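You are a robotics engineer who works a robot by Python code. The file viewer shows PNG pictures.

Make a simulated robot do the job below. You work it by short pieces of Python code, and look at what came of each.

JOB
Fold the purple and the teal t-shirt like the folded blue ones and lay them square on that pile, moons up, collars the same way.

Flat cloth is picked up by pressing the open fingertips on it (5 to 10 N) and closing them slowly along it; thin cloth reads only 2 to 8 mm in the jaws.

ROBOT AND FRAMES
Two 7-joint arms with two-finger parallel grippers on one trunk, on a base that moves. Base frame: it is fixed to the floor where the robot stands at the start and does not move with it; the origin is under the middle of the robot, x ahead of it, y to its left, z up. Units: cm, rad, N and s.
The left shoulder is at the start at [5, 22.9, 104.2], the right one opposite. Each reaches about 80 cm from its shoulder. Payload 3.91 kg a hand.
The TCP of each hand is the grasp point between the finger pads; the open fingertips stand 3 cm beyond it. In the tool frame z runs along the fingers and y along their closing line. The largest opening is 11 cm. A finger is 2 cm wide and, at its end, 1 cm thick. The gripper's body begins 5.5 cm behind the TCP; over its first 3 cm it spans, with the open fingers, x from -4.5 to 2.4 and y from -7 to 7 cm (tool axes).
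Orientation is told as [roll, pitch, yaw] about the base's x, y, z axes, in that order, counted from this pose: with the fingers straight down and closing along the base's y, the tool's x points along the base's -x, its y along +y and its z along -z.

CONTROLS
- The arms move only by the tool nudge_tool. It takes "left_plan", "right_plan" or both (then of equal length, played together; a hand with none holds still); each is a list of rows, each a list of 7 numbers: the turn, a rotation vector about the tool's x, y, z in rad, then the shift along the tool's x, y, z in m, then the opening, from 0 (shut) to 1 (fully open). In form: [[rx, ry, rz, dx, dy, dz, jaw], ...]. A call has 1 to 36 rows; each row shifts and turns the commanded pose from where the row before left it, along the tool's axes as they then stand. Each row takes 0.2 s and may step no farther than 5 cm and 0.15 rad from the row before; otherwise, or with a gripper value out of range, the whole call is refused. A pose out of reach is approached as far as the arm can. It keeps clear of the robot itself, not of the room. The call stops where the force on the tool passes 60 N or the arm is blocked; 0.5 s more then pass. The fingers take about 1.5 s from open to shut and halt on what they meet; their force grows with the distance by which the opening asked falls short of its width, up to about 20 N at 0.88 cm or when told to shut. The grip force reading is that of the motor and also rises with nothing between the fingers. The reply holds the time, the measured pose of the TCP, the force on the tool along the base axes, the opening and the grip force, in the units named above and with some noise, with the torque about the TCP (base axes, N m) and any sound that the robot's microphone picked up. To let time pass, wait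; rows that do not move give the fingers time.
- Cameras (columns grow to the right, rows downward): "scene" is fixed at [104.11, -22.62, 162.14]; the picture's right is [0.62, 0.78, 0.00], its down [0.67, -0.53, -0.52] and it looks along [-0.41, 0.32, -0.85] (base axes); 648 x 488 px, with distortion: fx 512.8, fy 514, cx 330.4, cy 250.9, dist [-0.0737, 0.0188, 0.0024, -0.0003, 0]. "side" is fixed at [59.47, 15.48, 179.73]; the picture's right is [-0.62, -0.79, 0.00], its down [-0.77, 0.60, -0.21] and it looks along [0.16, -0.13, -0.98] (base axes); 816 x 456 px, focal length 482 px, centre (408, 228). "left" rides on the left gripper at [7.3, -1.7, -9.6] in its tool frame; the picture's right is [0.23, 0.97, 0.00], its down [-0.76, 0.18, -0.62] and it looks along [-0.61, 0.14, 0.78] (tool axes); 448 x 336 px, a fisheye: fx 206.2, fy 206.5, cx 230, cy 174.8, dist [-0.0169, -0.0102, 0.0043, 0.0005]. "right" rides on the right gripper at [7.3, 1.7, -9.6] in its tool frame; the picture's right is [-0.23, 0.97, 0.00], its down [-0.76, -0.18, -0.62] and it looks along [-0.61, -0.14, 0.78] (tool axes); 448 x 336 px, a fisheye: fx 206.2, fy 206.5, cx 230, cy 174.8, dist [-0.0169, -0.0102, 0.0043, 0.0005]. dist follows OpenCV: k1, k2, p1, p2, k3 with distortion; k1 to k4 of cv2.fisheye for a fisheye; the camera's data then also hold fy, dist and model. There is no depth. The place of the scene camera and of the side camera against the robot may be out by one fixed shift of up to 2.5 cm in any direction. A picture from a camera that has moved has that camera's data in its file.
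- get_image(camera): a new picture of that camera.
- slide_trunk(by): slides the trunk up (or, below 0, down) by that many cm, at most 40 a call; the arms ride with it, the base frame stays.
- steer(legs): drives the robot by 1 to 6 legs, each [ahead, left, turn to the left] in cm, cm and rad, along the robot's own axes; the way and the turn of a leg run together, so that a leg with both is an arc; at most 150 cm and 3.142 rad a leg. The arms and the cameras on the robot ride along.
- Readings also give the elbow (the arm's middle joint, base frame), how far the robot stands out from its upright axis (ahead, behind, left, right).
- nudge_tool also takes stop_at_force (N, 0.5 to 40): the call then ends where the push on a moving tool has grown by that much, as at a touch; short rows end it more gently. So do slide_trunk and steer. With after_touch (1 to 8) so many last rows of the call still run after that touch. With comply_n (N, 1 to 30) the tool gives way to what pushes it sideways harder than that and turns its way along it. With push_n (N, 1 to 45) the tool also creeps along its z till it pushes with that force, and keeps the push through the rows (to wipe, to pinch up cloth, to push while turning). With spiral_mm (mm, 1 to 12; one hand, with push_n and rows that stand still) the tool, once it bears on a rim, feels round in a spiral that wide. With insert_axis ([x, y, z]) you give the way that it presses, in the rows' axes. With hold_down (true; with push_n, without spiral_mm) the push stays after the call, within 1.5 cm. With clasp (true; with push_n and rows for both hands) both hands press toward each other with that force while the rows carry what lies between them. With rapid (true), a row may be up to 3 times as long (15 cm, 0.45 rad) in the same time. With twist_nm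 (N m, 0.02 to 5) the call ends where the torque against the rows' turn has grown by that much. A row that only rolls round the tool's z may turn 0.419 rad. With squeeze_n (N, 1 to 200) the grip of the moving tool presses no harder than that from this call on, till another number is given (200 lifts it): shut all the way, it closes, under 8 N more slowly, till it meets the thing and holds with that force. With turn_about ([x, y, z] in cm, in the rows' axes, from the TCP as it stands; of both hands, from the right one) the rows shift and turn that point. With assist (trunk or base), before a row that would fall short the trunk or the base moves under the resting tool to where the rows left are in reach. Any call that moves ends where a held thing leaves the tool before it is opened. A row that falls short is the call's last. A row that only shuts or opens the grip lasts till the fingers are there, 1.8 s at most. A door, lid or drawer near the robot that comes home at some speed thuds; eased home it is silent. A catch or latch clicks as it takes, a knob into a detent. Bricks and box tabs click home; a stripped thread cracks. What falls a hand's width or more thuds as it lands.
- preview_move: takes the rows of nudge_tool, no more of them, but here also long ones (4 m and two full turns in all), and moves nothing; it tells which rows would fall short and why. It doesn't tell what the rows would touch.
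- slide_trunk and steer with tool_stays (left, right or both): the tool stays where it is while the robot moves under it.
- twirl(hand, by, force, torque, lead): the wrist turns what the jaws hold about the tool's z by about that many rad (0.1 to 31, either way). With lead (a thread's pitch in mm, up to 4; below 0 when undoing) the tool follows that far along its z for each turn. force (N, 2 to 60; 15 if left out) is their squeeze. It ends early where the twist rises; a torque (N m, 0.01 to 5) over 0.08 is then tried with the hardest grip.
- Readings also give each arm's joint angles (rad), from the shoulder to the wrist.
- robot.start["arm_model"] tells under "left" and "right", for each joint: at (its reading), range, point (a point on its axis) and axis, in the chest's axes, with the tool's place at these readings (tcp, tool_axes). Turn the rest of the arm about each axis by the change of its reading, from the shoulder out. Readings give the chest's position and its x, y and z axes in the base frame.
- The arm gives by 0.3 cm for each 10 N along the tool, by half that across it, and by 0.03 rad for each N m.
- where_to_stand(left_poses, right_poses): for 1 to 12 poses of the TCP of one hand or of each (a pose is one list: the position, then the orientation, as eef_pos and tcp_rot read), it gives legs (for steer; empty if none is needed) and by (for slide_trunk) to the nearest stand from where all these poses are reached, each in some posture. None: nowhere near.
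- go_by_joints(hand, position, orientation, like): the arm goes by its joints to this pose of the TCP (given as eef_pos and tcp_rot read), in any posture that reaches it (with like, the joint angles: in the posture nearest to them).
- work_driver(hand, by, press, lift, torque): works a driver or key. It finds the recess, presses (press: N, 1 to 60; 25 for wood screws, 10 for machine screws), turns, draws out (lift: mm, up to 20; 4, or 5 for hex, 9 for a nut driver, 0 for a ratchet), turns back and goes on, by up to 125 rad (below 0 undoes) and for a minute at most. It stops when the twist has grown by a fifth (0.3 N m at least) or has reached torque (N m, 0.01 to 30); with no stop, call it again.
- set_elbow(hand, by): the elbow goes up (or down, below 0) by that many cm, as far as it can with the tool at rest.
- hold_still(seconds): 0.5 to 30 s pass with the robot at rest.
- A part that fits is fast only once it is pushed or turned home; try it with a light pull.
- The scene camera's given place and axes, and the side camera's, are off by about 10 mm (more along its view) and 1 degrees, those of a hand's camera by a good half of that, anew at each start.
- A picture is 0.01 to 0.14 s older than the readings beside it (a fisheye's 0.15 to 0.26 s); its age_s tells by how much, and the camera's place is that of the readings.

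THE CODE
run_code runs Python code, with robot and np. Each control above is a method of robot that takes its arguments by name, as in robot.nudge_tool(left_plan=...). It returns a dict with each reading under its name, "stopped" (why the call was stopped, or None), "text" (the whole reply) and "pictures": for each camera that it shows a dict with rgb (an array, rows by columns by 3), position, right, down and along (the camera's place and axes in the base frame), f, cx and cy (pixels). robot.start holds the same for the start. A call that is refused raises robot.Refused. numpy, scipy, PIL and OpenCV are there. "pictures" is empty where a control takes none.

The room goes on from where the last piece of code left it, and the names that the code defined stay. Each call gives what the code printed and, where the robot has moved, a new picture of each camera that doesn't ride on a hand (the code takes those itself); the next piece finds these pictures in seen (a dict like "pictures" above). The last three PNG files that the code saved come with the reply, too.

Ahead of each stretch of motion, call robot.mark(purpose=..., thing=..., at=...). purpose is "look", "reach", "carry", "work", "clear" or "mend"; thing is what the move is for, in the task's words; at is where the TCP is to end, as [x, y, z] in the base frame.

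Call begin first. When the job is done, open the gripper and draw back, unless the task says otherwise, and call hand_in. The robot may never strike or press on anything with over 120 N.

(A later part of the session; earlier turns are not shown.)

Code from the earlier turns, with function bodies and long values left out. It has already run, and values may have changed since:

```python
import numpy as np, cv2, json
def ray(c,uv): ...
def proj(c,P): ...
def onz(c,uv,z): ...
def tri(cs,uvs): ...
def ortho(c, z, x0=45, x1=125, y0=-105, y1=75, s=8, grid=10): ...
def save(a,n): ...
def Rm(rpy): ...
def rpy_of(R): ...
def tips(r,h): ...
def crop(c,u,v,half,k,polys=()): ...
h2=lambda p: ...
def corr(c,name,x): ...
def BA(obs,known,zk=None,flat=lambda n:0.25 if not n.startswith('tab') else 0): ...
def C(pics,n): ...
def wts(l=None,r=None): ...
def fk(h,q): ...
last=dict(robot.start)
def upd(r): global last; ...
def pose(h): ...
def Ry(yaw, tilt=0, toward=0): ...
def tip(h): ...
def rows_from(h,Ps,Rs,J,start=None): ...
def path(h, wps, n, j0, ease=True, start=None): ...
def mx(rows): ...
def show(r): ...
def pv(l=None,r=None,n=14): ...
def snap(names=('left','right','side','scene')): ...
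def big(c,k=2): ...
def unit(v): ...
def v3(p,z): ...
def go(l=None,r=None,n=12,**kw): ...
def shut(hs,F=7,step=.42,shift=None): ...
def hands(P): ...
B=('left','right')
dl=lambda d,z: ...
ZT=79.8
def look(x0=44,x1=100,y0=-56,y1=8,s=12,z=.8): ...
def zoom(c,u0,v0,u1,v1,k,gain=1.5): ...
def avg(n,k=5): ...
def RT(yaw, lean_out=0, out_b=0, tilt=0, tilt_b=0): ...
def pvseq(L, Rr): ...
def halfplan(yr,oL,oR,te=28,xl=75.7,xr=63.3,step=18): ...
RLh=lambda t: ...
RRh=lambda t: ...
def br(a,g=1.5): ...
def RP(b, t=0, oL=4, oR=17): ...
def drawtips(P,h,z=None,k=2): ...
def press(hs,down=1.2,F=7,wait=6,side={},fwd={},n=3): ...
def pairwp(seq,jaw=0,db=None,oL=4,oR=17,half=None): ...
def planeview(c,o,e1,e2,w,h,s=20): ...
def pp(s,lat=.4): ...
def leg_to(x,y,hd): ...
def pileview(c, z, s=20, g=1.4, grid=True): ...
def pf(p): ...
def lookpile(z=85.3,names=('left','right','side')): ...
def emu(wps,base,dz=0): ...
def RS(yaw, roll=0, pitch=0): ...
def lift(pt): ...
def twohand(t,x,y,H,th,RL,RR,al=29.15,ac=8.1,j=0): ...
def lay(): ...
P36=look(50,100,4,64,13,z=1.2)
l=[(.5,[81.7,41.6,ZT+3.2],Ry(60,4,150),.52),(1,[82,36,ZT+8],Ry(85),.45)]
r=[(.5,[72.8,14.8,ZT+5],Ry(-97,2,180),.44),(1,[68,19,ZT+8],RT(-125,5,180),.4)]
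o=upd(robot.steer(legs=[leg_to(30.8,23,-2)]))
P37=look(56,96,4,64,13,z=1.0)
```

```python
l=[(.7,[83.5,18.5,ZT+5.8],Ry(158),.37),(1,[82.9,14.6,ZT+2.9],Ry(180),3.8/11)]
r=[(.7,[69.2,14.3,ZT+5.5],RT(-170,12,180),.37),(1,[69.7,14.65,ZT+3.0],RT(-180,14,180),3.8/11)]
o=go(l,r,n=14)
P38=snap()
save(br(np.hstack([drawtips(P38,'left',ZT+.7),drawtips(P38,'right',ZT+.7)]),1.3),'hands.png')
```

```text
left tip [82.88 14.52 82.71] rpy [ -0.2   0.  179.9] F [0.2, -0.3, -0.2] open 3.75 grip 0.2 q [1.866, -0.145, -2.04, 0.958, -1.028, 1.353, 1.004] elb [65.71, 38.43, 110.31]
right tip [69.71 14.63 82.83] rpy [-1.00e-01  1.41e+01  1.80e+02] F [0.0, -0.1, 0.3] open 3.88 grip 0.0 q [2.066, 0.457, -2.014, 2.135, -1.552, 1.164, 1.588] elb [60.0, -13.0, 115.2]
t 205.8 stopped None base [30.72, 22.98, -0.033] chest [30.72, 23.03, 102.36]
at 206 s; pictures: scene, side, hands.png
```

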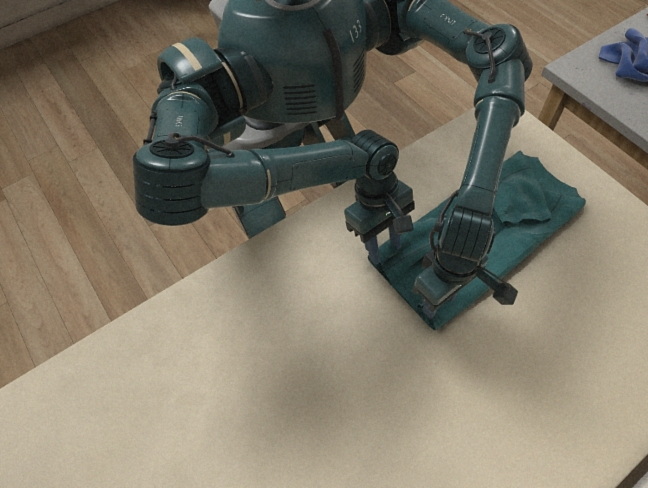

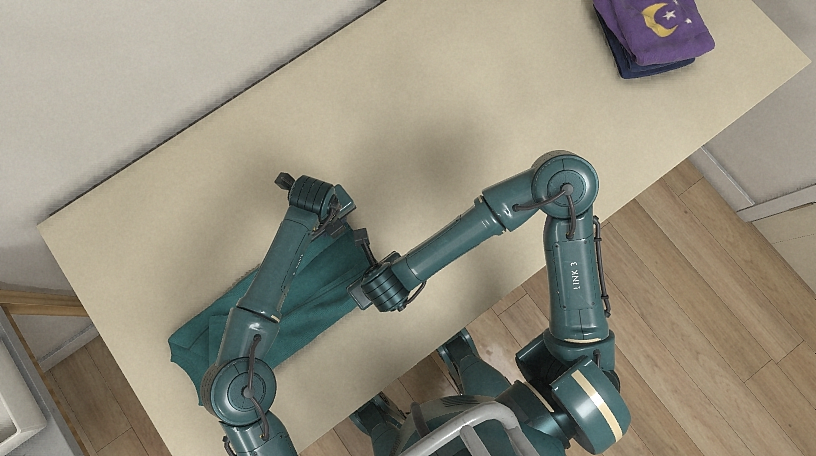

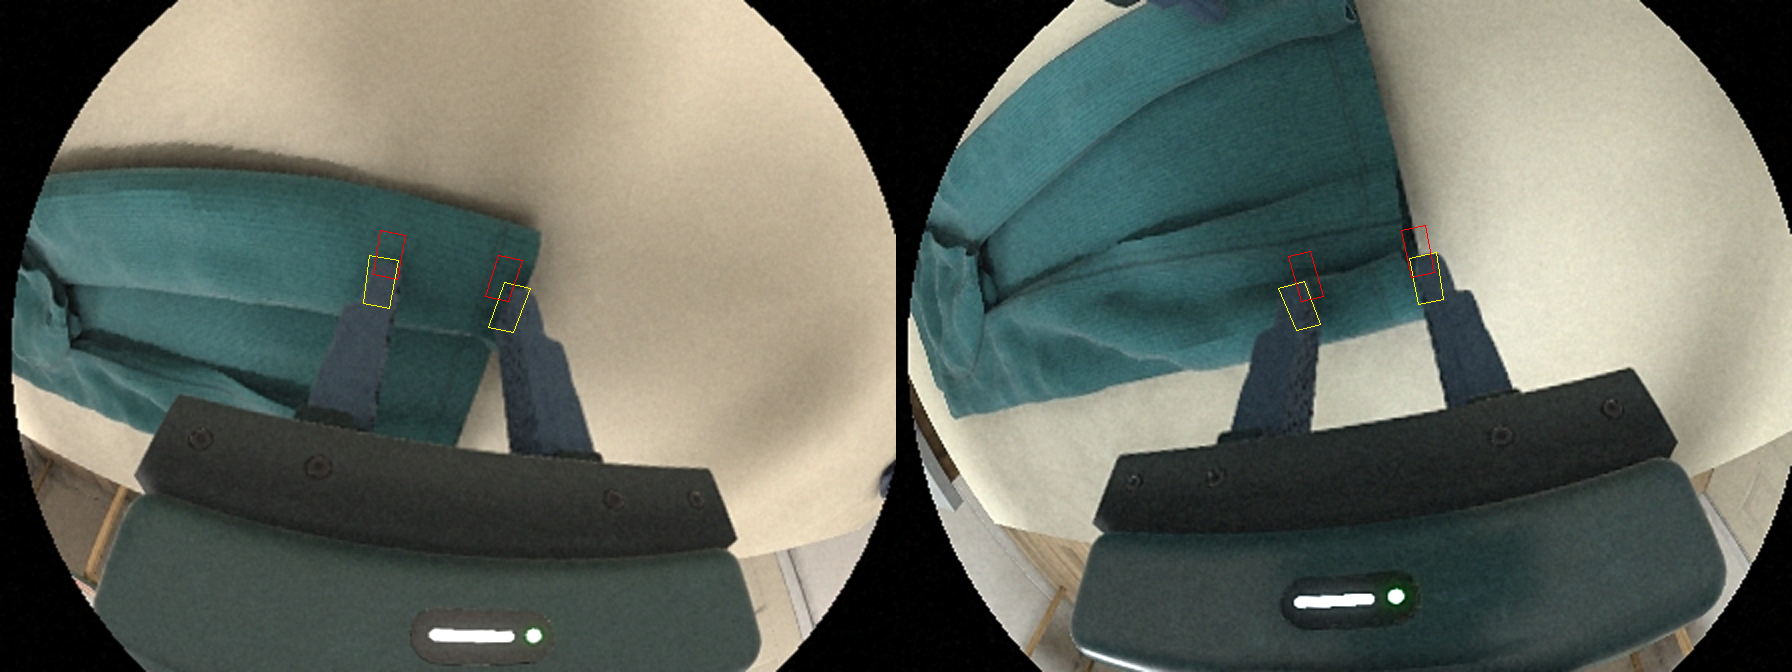

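```python
o=press(B,down={'left':1.6,'right':1.7},side={'right':-.55,'left':.1},fwd={'right':-.2},wait=5)
if all(abs(last[h+'_wrist_force'][2])>3.5 for h in B):
    o=shut(B,step=.5)
P39=look(56,96,4,64,13,z=.6)
save(br(np.hstack([big(P39['left']),big(P39['right'])]),1.4),'hands.png')
```

```text
left tip [82.91 14.46 80.48] rpy [-2.000e-01  1.000e-01  1.799e+02] F [-1.2, 0.9, 6.0] open 3.75 grip 0.0 q [1.826, -0.152, -2.058, 0.956, -1.049, 1.316, 1.009] elb [65.9, 38.29, 109.11]
right tip [70.11 15.2  80.42] rpy [   0.    14.2 -180. ] F [-1.2, -2.2, 7.4] open 3.81 grip 0.4 q [2.011, 0.421, -2.044, 2.11, -1.618, 1.136, 1.621] elb [61.08, -12.0, 113.89]
t 207.7 stopped None base [30.72, 22.98, -0.033] chest [30.63, 23.02, 102.34]
left tip [82.85 14.43 80.46] rpy [   0.2    0.4 -180. ] F [0.2, 0.0, 7.1] open 0.84 grip 7.1 q [1.829, -0.143, -2.058, 0.972, -1.052, 1.304, 1.019] elb [65.99, 38.48, 109.19]
right tip [70.15 15.25 80.39] rpy [ -0.2  14.3 179.9] F [0.1, 0.5, 6.8] open 0.53 grip 2.3 q [2.009, 0.424, -2.042, 2.112, -1.625, 1.136, 1.627] elb [61.1, -12.08, 113.8]
t 215.7 stopped None base [30.72, 22.98, -0.033] chest [30.64, 23.03, 102.34]
at 216 s; pictures: scene, side, o.png, hands.png
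```

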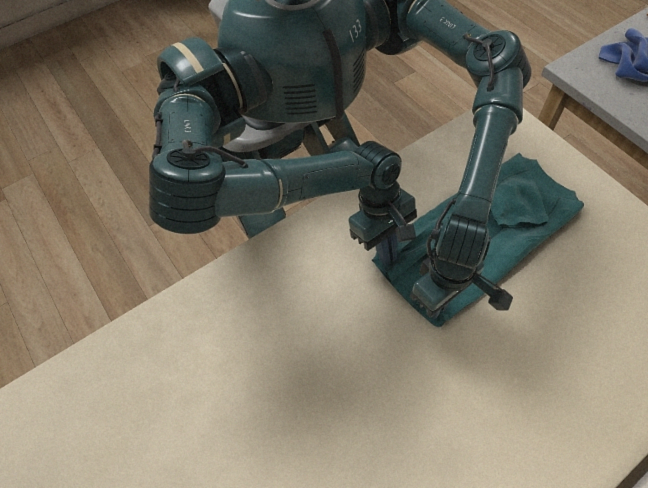

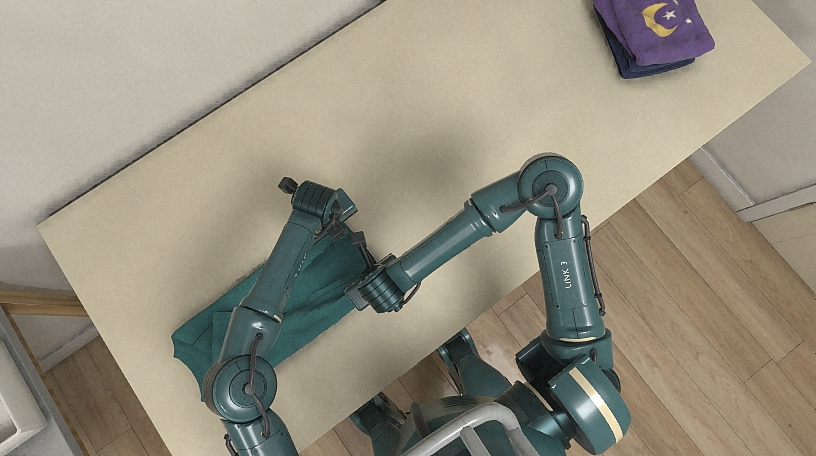

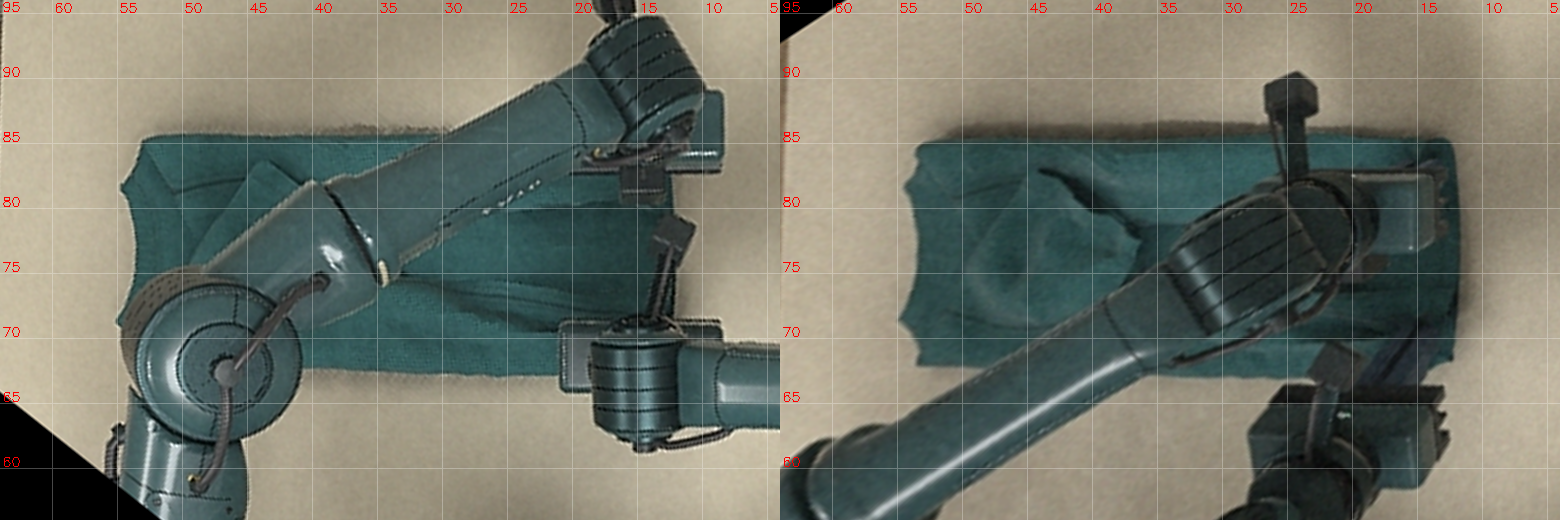

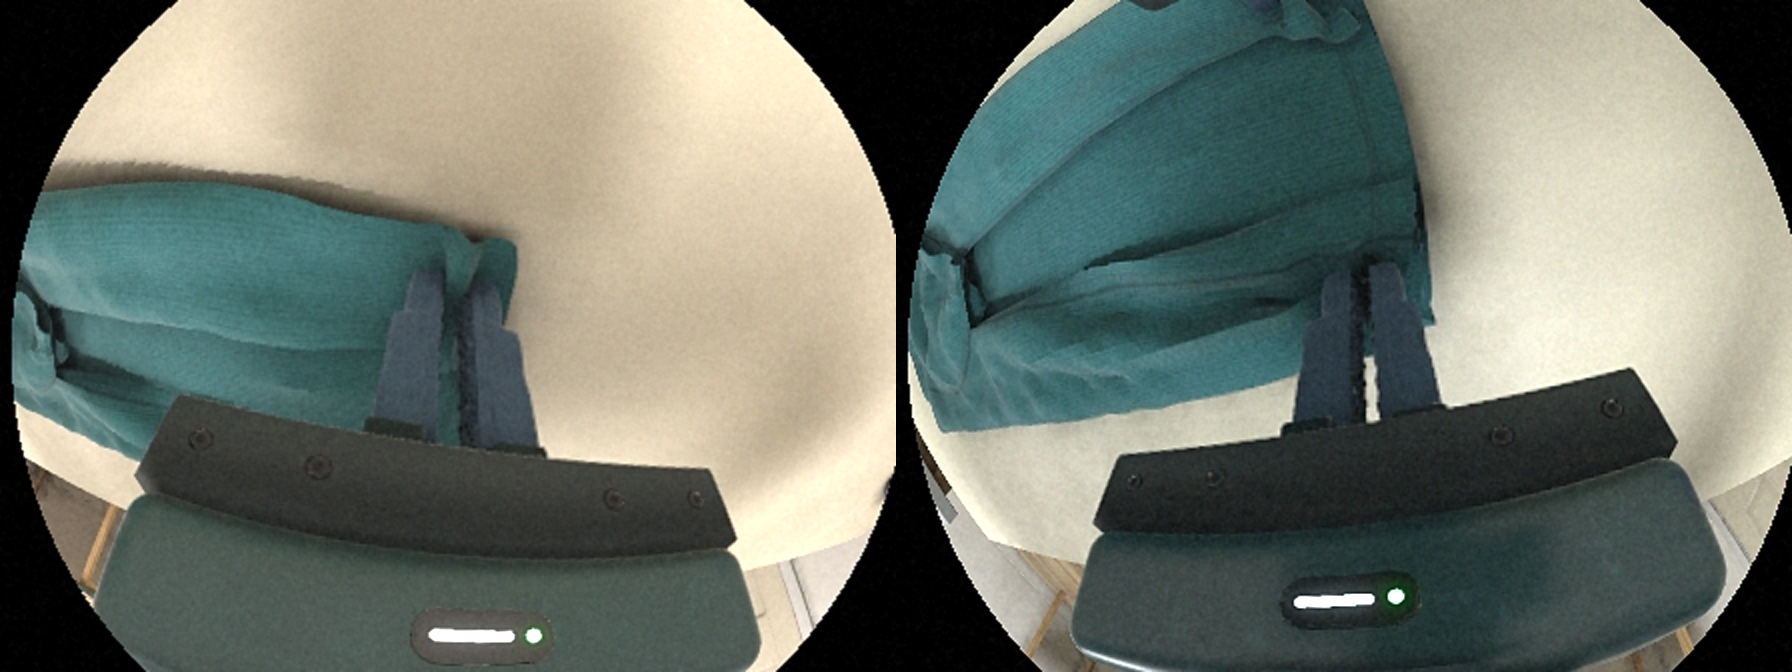

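```python
robot.mark(purpose="work",thing="teal t-shirt, fold the hem up to the collar",at=[76.4,48,86])
RLh=lambda t:RT(180,0,0,t,-90); RRh=lambda t:RT(180,14,180,t,-90)
l=[(.55,[82.9,15.0,ZT+3.8],RLh(0),0),(1,[82.95,16.4,ZT+6.8],RLh(1),0)]
r=[(.55,[70.1,15.8,ZT+3.8],RRh(0),0),(1,[70.05,17.2,ZT+6.8],RRh(1),0)]
o=go(l,r,n=7)
P40=snap();save(br(np.hstack([big(P40['left']),big(P40['right'])]),1.4),'hands.png')
save(zoom(P40['scene'],350,190,520,340,6,1.7),'z.png')
```

```text
left tip [83.03 16.49 86.31] rpy [   0.5   -0.4 -179.9] F [0.2, -0.4, -0.4] open 0.65 grip 2.9 q [1.927, -0.072, -2.002, 1.012, -1.011, 1.4, 0.993] elb [65.49, 40.61, 112.3]
right tip [70.05 17.2  86.27] rpy [   0.7   13.7 -180. ] F [-0.1, 0.0, 0.0] open 0.25 grip 20.4 q [2.094, 0.387, -1.918, 2.049, -1.438, 1.248, 1.559] elb [60.3, -10.89, 116.51]
t 217.5 stopped None base [30.72, 22.98, -0.033] chest [30.71, 23.01, 102.36]
at 218 s; pictures: scene, side, hands.png, z.png
```

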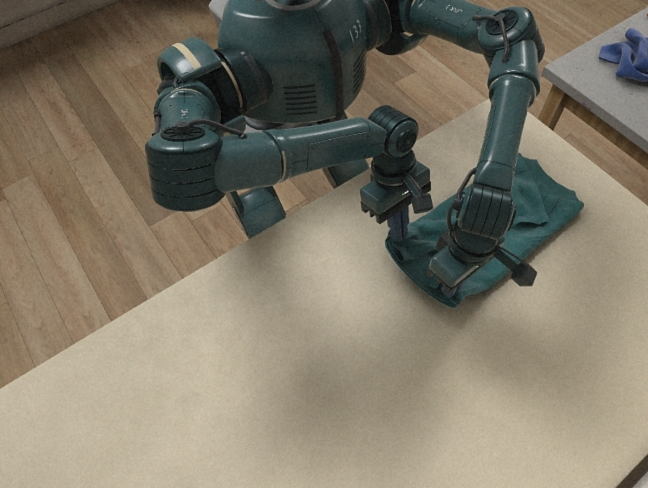

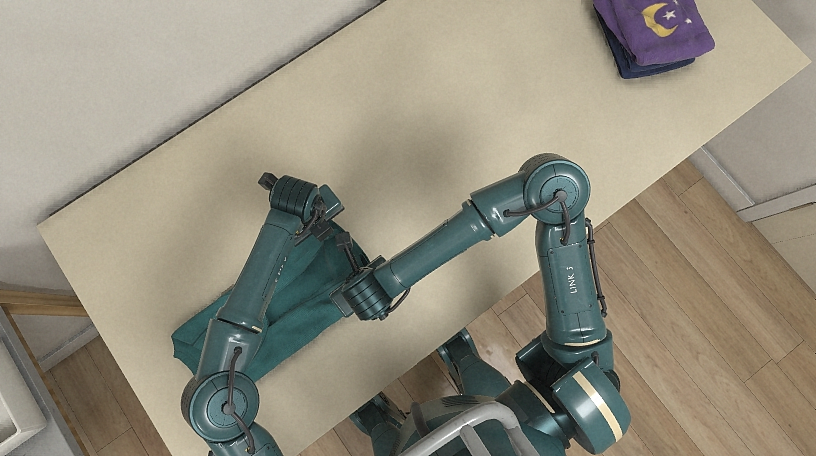

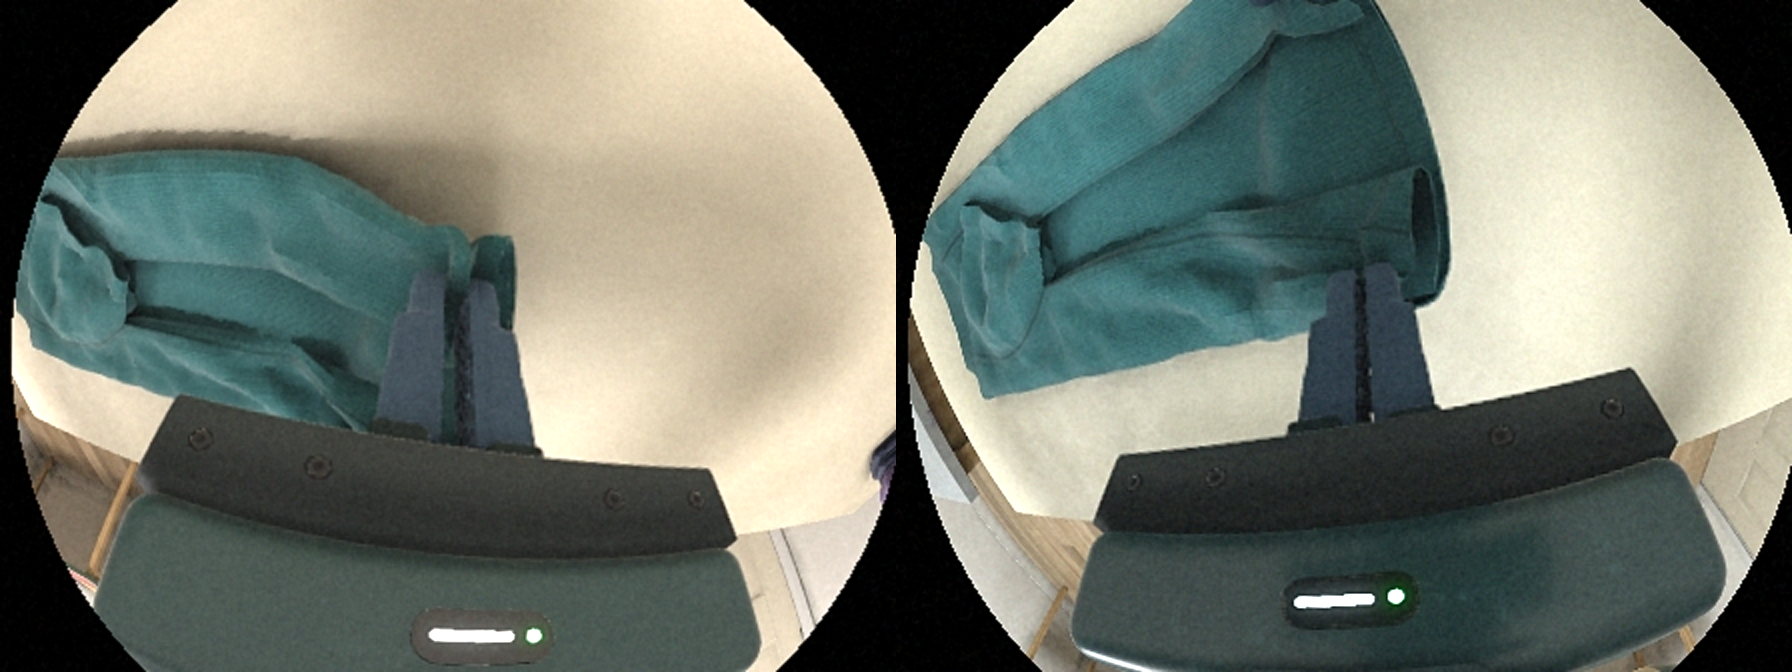

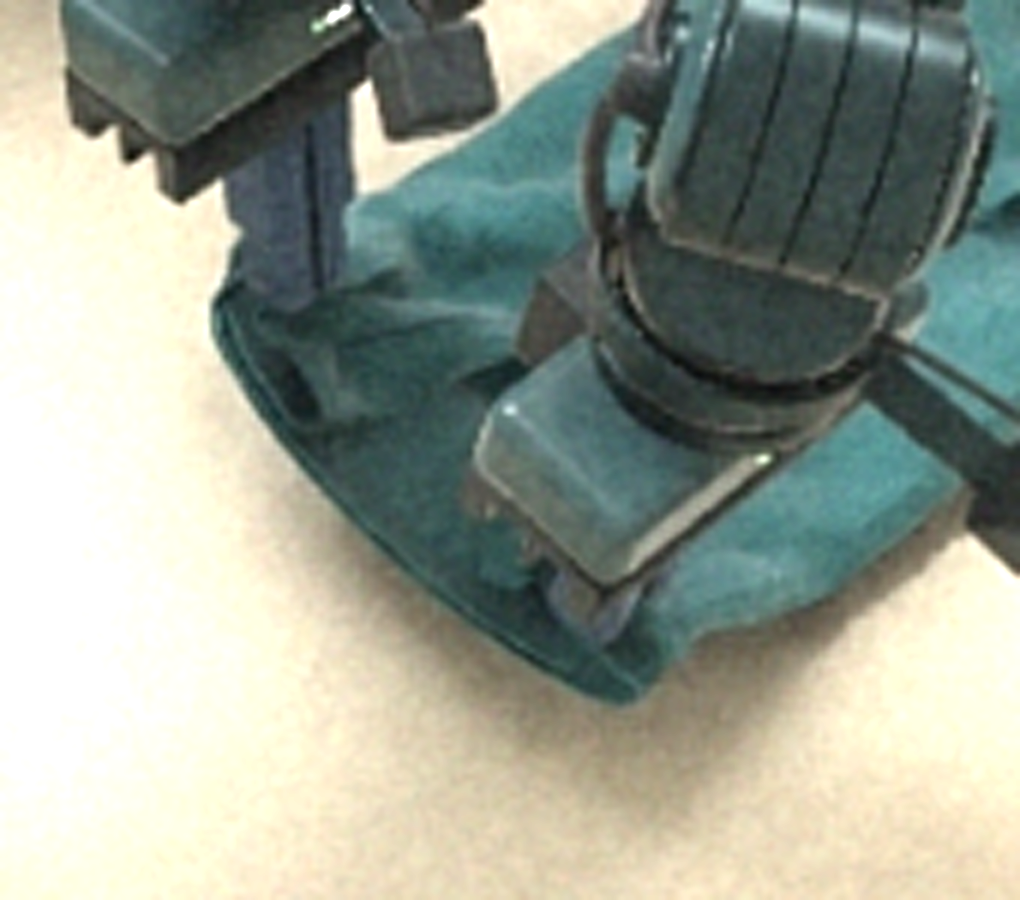

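```python
l=[(.5,[83.0,19.3,ZT+10.8],RLh(4),0),(1,[83.0,23,ZT+14.3],RLh(10),0)]
r=[(.5,[70.0,19.9,ZT+10.8],RRh(4),0),(1,[70.0,23.3,ZT+14.3],RRh(10),0)]
o=go(l,r,n=6)
if last['right_opening']>.15:
    o=upd(robot.steer(legs=[leg_to(30.7,41.5,-2)]));show(o)
    P41=look(56,96,14,64,14,z=1)
    save(br(np.hstack([big(P41['left']),big(P41['right'])]),1.4),'hands.png')
```

```text
left tip [82.98 23.05 94.04] rpy [  10.5    0.  -179.9] F [0.2, -0.2, -0.5] open 0.62 grip 2.1 q [2.049, 0.246, -1.906, 1.251, -0.958, 1.386, 0.941] elb [64.09, 50.49, 115.81]
right tip [70.01 23.3  94.04] rpy [  10.8   13.8 -177.2] F [0.2, -0.2, 0.0] open 0.25 grip 20.1 q [2.22, 0.096, -1.801, 1.745, -1.208, 1.497, 1.475] elb [59.79, -2.0, 120.69]
t 219.3 stopped None base [30.72, 22.97, -0.033] chest [30.75, 23.01, 102.29]
left tip [82.96 41.38 94.02] rpy [ 10.4   0.  179.9] F [0.3, -0.3, -0.3] open 0.62 grip 1.8 q [2.049, 0.243, -1.906, 1.248, -0.96, 1.386, 0.942] elb [64.21, 68.9, 115.81]
right tip [70.   41.77 93.99] rpy [  10.7   13.8 -177.4] F [-0.1, -0.3, -0.1] open 0.25 grip 19.8 q [2.22, 0.096, -1.801, 1.745, -1.208, 1.497, 1.477] elb [59.68, 16.48, 120.7]
t 221.7 stopped None base [30.7, 41.75, -0.04] chest [30.7, 41.6, 102.29]
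at 222 s; pictures: scene, side, o.png, hands.png
```

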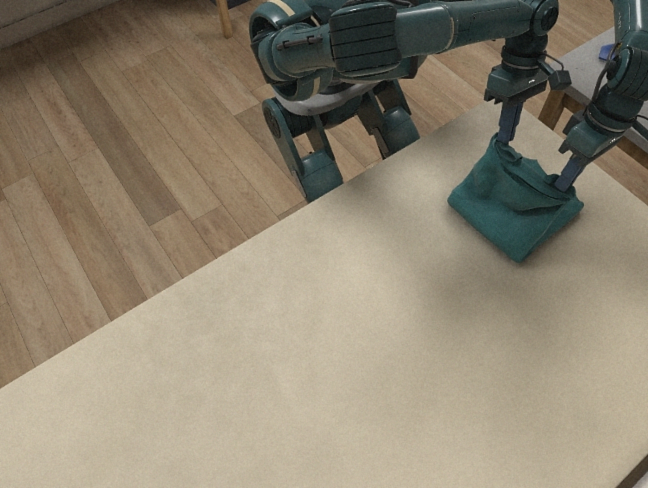

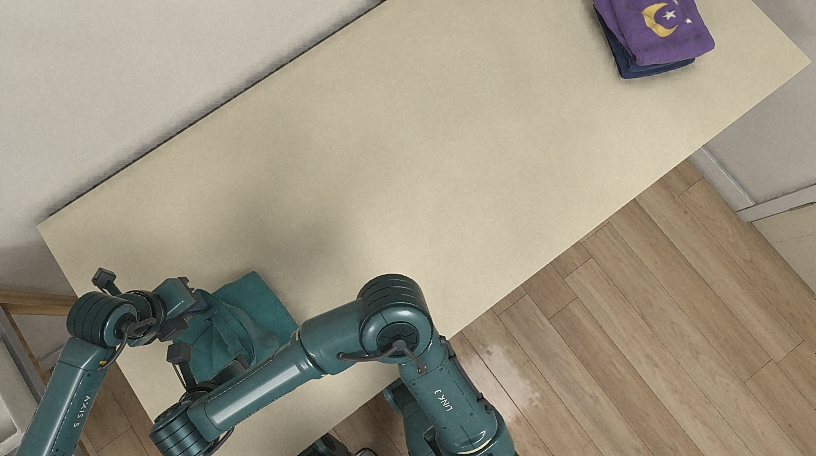

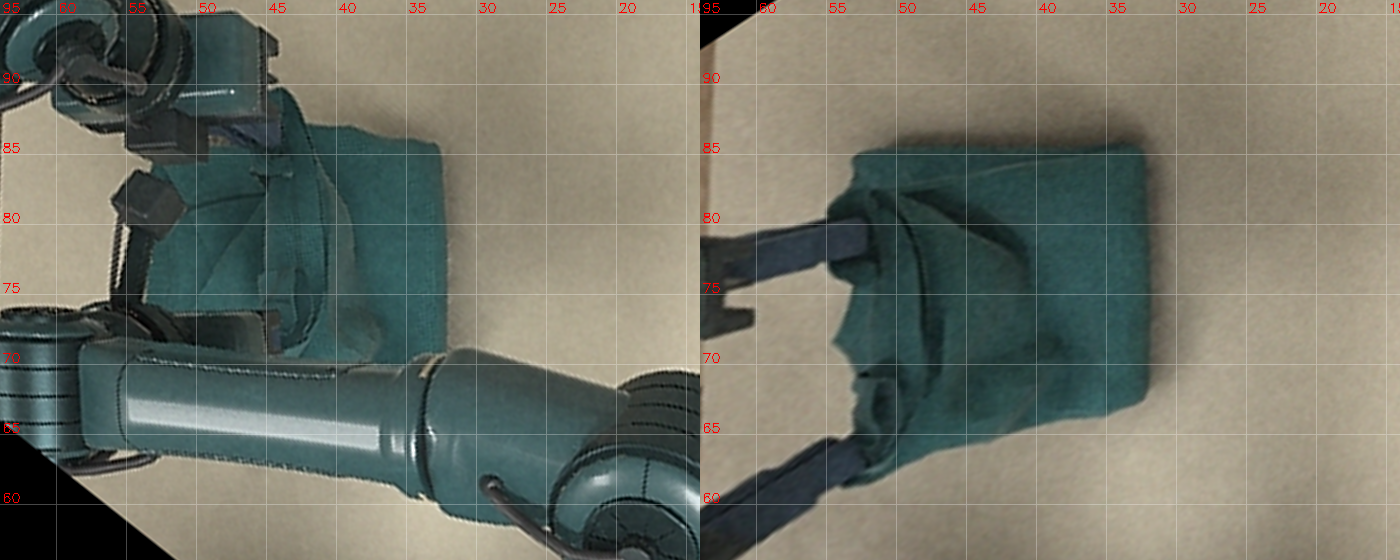

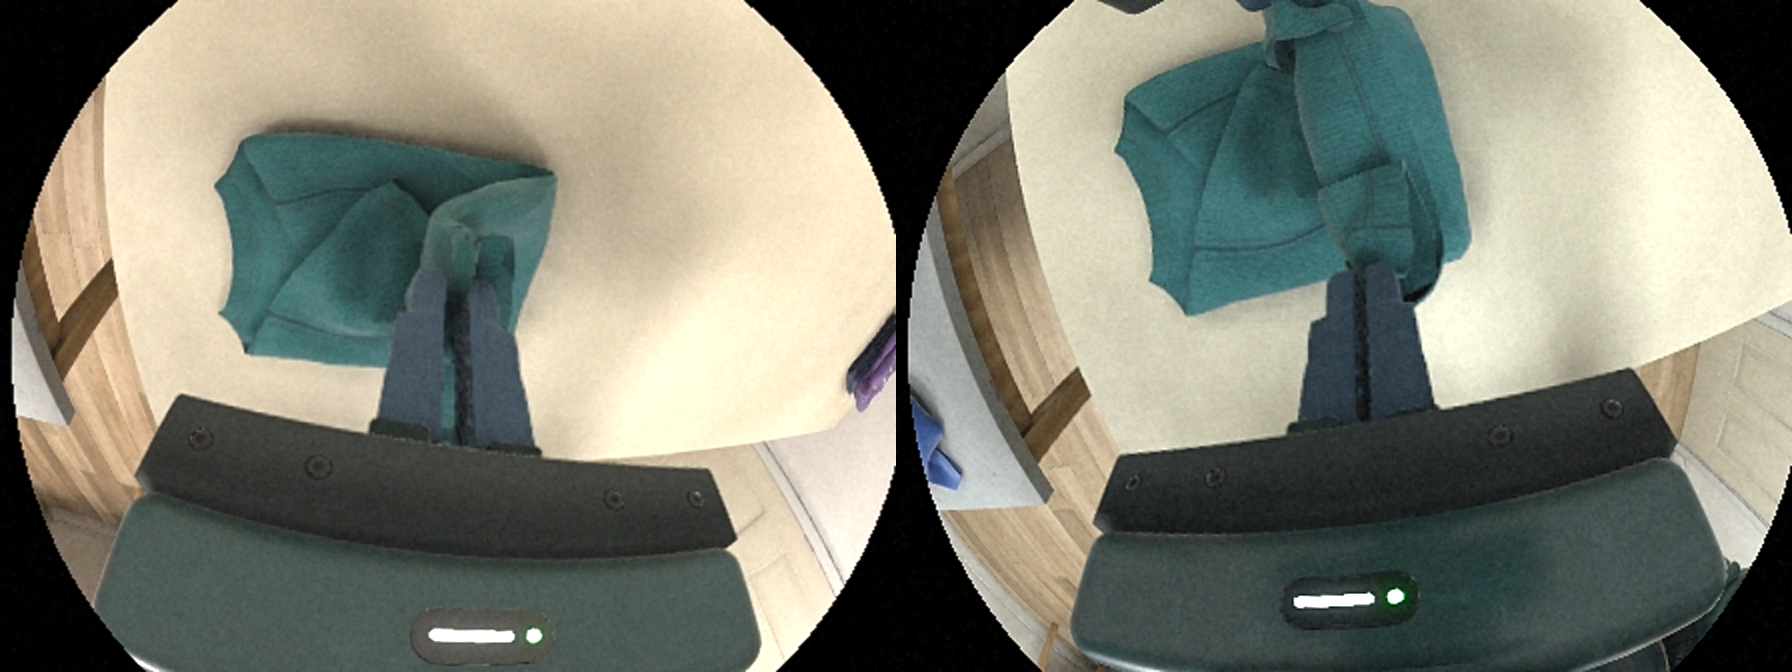

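```python
l=[(.5,[83.0,45.9,ZT+9.5],RLh(22),0),(1,[83.0,48.7,ZT+3.7],RLh(33),0)]
r=[(.5,[70.0,45.8,ZT+9.5],RRh(22),0),(1,[70.0,48.3,ZT+3.7],RRh(33),0)]
o=go(l,r,n=9)
P42=look(60,92,24,62,19,z=2)
save(br(np.hstack([big(P42['left']),big(P42['right'])]),1.5),'hands.png')
```

```text
left tip [83.08 48.69 83.57] rpy [ 3.280e+01 -1.000e-01  1.799e+02] F [0.3, -0.3, -0.3] open 0.4 grip 19.8 q [1.766, 0.688, -1.866, 1.534, -0.972, 1.007, 0.686] elb [62.11, 81.61, 106.62]
right tip [70.03 48.32 83.51] rpy [  33.6   11.6 -172.4] F [-0.2, 0.0, 0.0] open 0.25 grip 19.9 q [1.92, -0.408, -1.923, 1.297, -1.374, 1.768, 1.473] elb [61.59, 31.6, 111.09]
t 224.9 stopped None base [30.7, 41.78, -0.04] chest [30.7, 41.65, 102.27]
at 225 s; pictures: scene, side, o.png, hands.png
```

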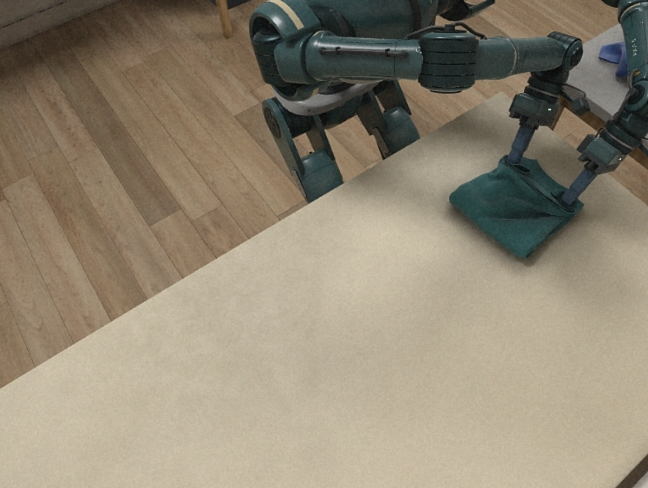

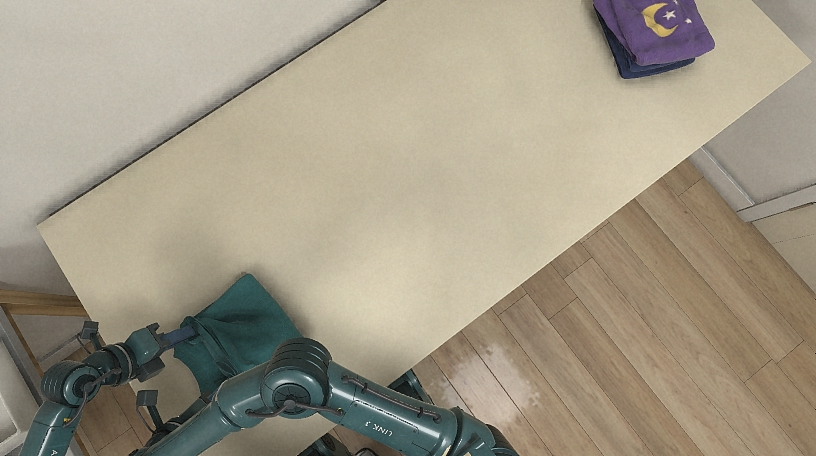

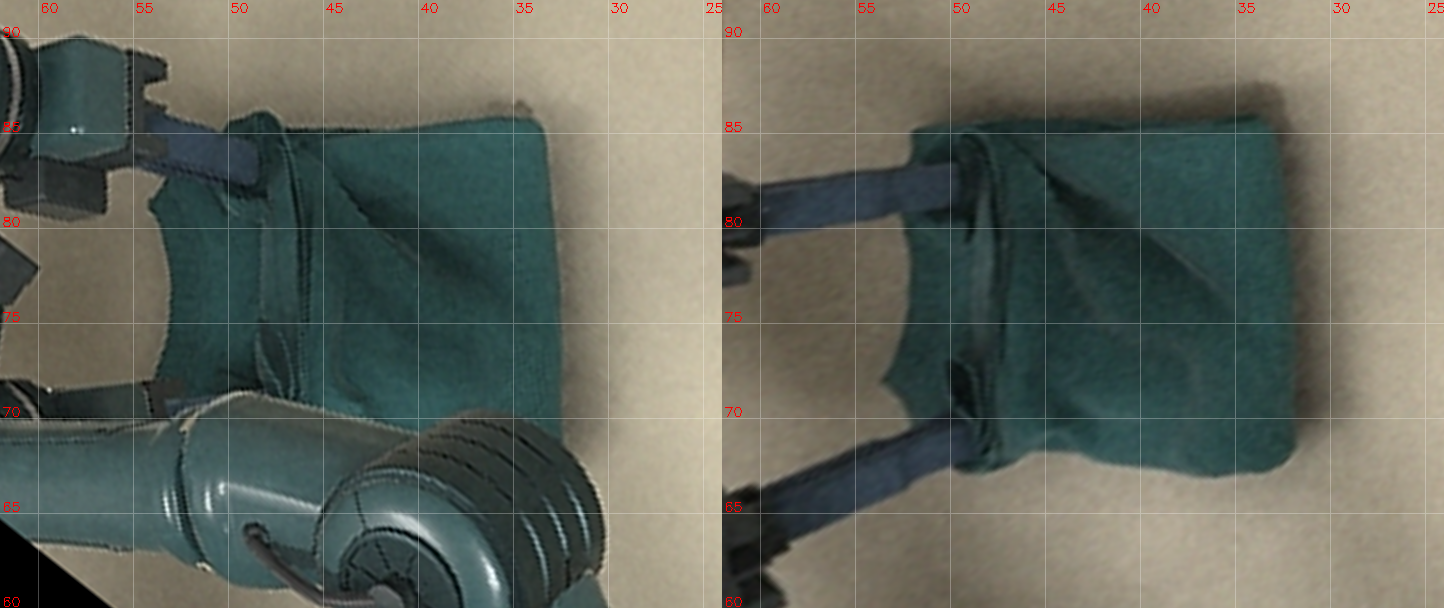

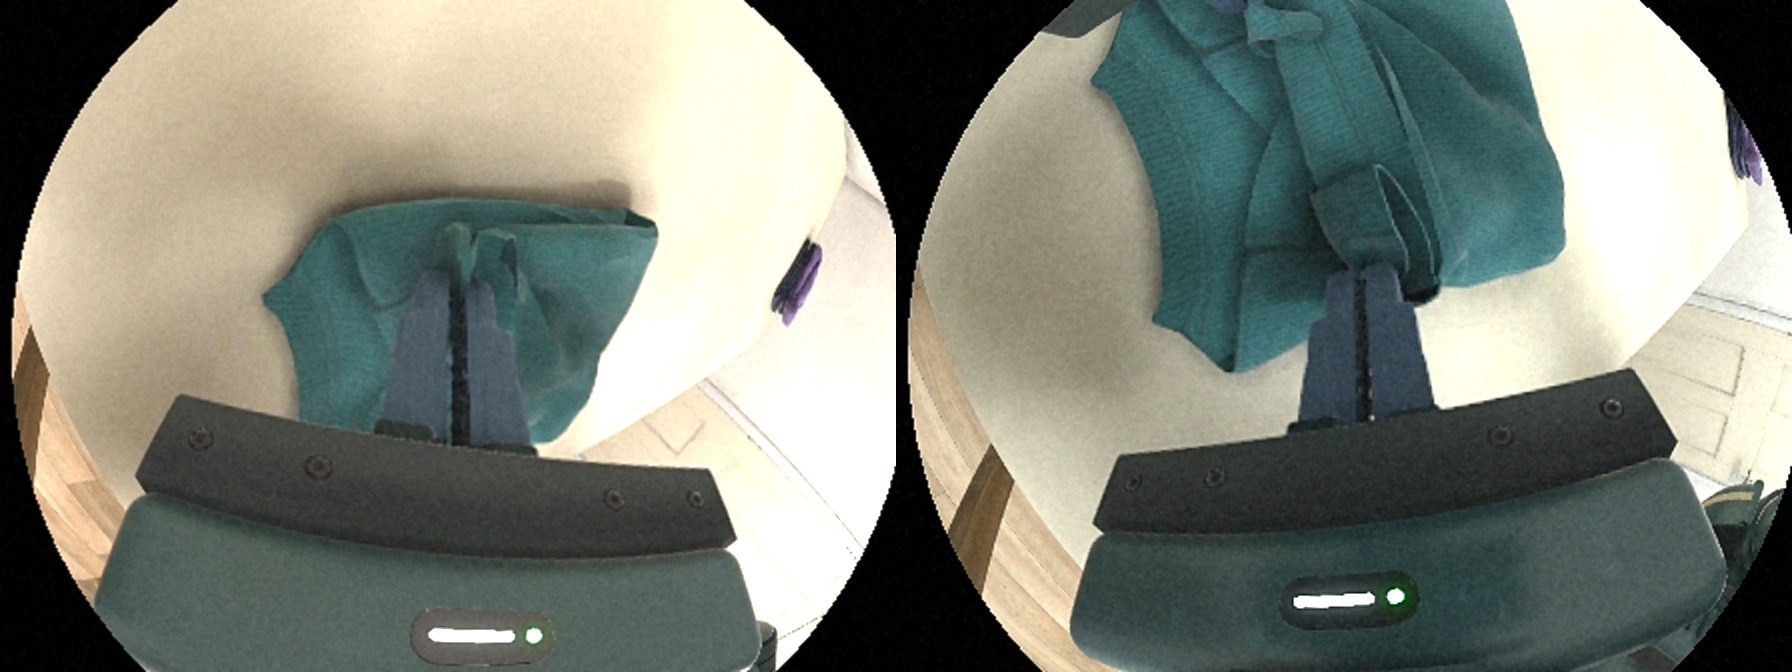

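```python
robot.mark(purpose="work",thing="teal t-shirt, let the hem down and stroke it flat",at=[76.5,53,86])
l=[(.3,[83.0,48.6,ZT+3.6],RLh(26),0),(.62,[83.0,48.7,ZT+3.7],RLh(18),.28),(1,[82.6,48.0,ZT+3.4],RLh(4),.56)]
r=[(.3,[70.0,49.0,ZT+3.5],RRh(25),0),(.62,[70.1,49.0,ZT+3.6],RRh(17),.28),(1,[70.3,48.0,ZT+3.4],RRh(4),.56)]
o=go(l,r,n=10,ease=False)
P43=look(60,92,24,62,19,z=2.5)
save(br(np.hstack([big(P43['left']),big(P43['right'])]),1.4),'hands.png')
```

```text
left tip [82.63 48.06 83.16] rpy [ 4.300e+00  1.000e-01 -1.797e+02] F [0.4, 0.0, -0.4] open 6.14 grip 0.0 q [1.951, 0.368, -2.054, 1.449, -1.121, 1.236, 0.969] elb [64.71, 72.7, 112.4]
right tip [70.24 48.02 83.22] rpy [   4.4   14.  -178.8] F [-0.2, 0.0, 0.2] open 6.14 grip 0.1 q [1.906, -0.035, -1.803, 1.7, -1.504, 1.388, 1.658] elb [64.2, 20.5, 112.0]
t 227.9 stopped None base [30.7, 41.78, -0.04] chest [30.7, 41.68, 102.26]
at 228 s; pictures: scene, side, o.png, hands.png
```

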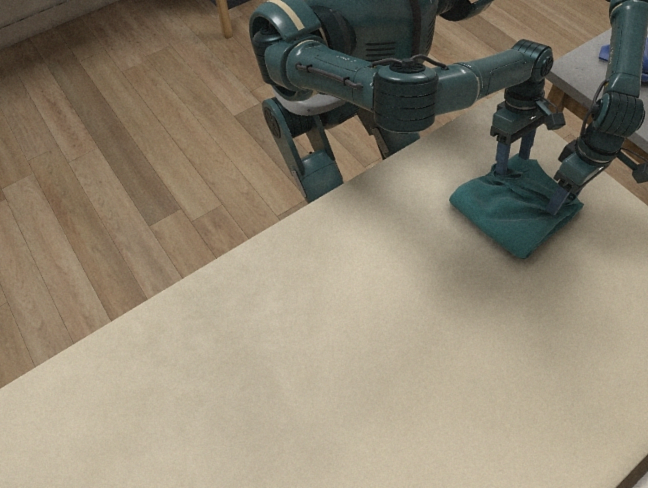

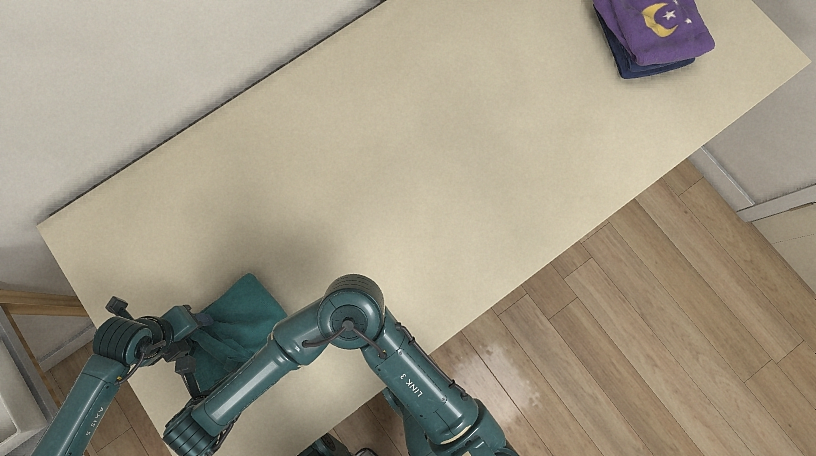

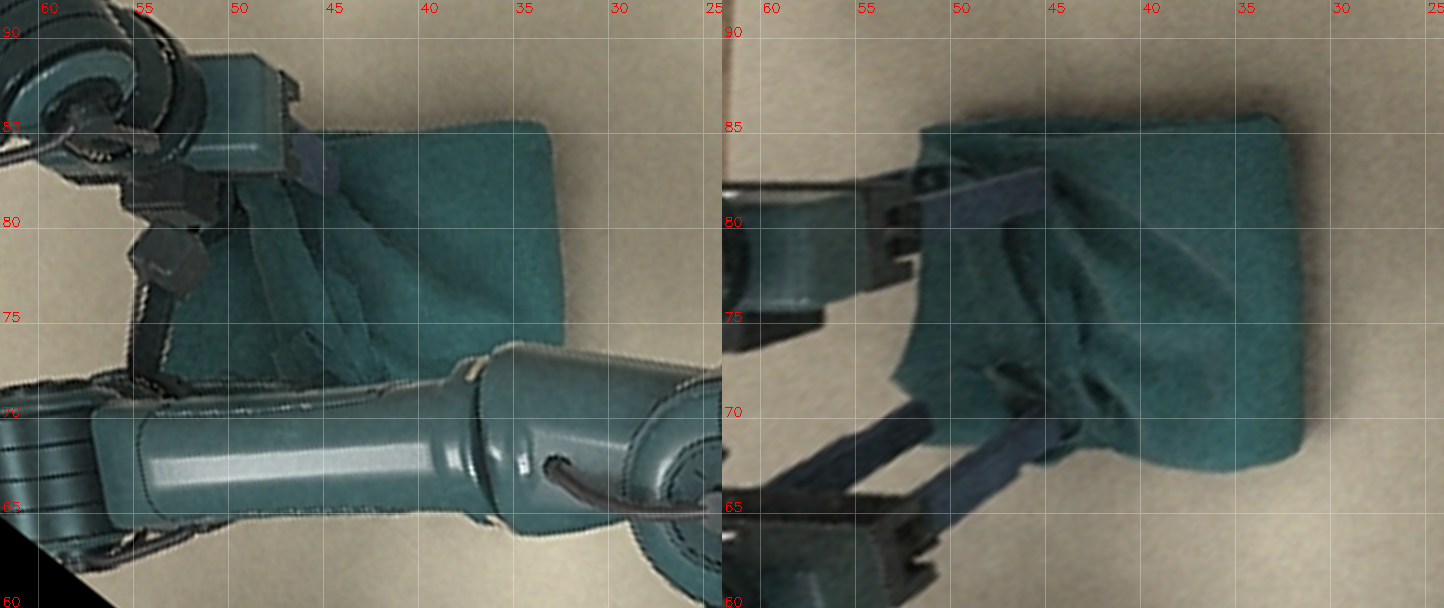

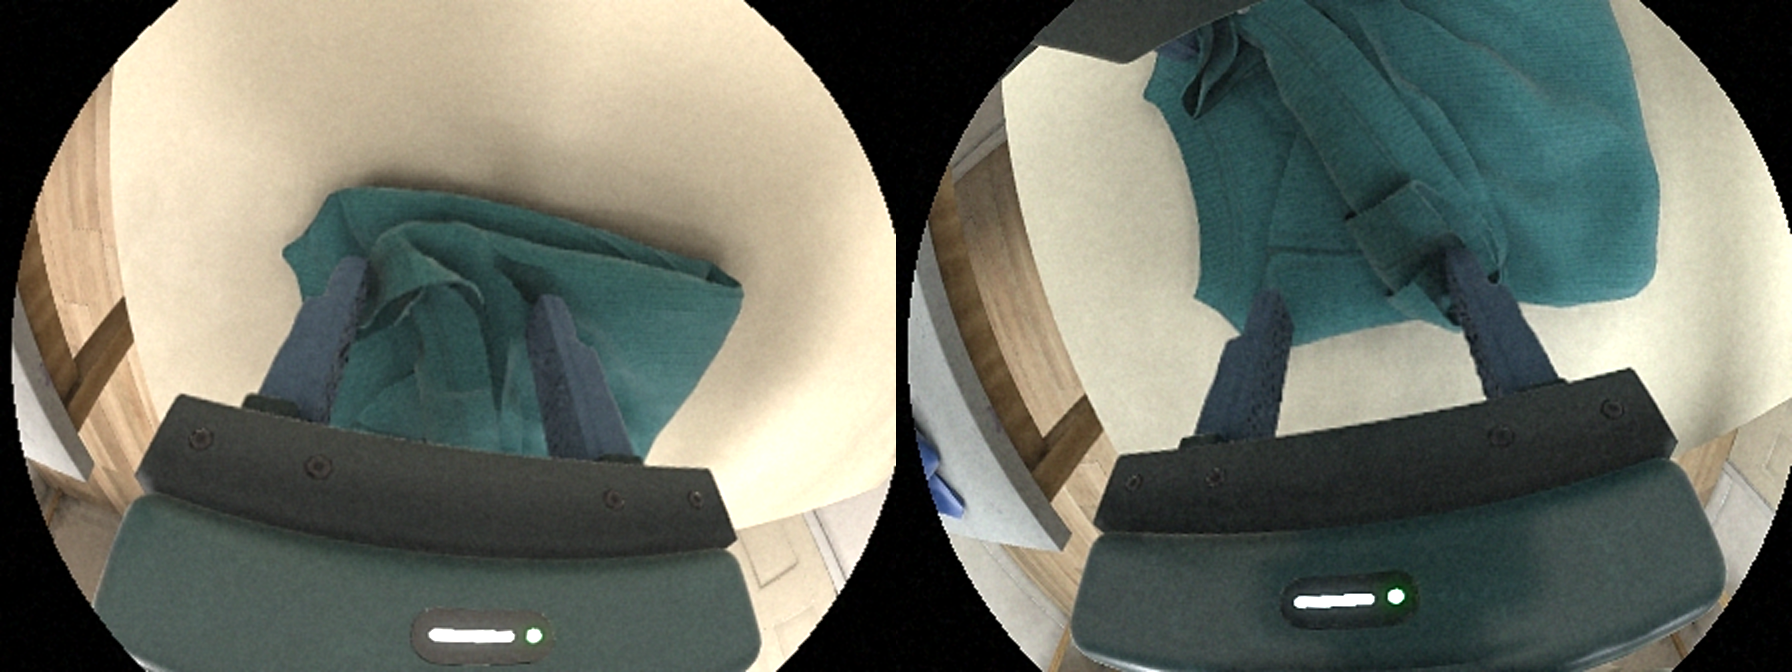

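```python
A={n:avg(n,6) for n in('left','right','side','scene')}
save(np.hstack([zoom(A['right'],190,50,340,190,6,1.8),zoom(A['scene'],470,140,590,245,8,2.0)]),'z.png')
save(zoom(A['left'],130,80,340,240,6,1.7),'z2.png')
```

```text
at 230 s; pictures: z.png, z2.png
```

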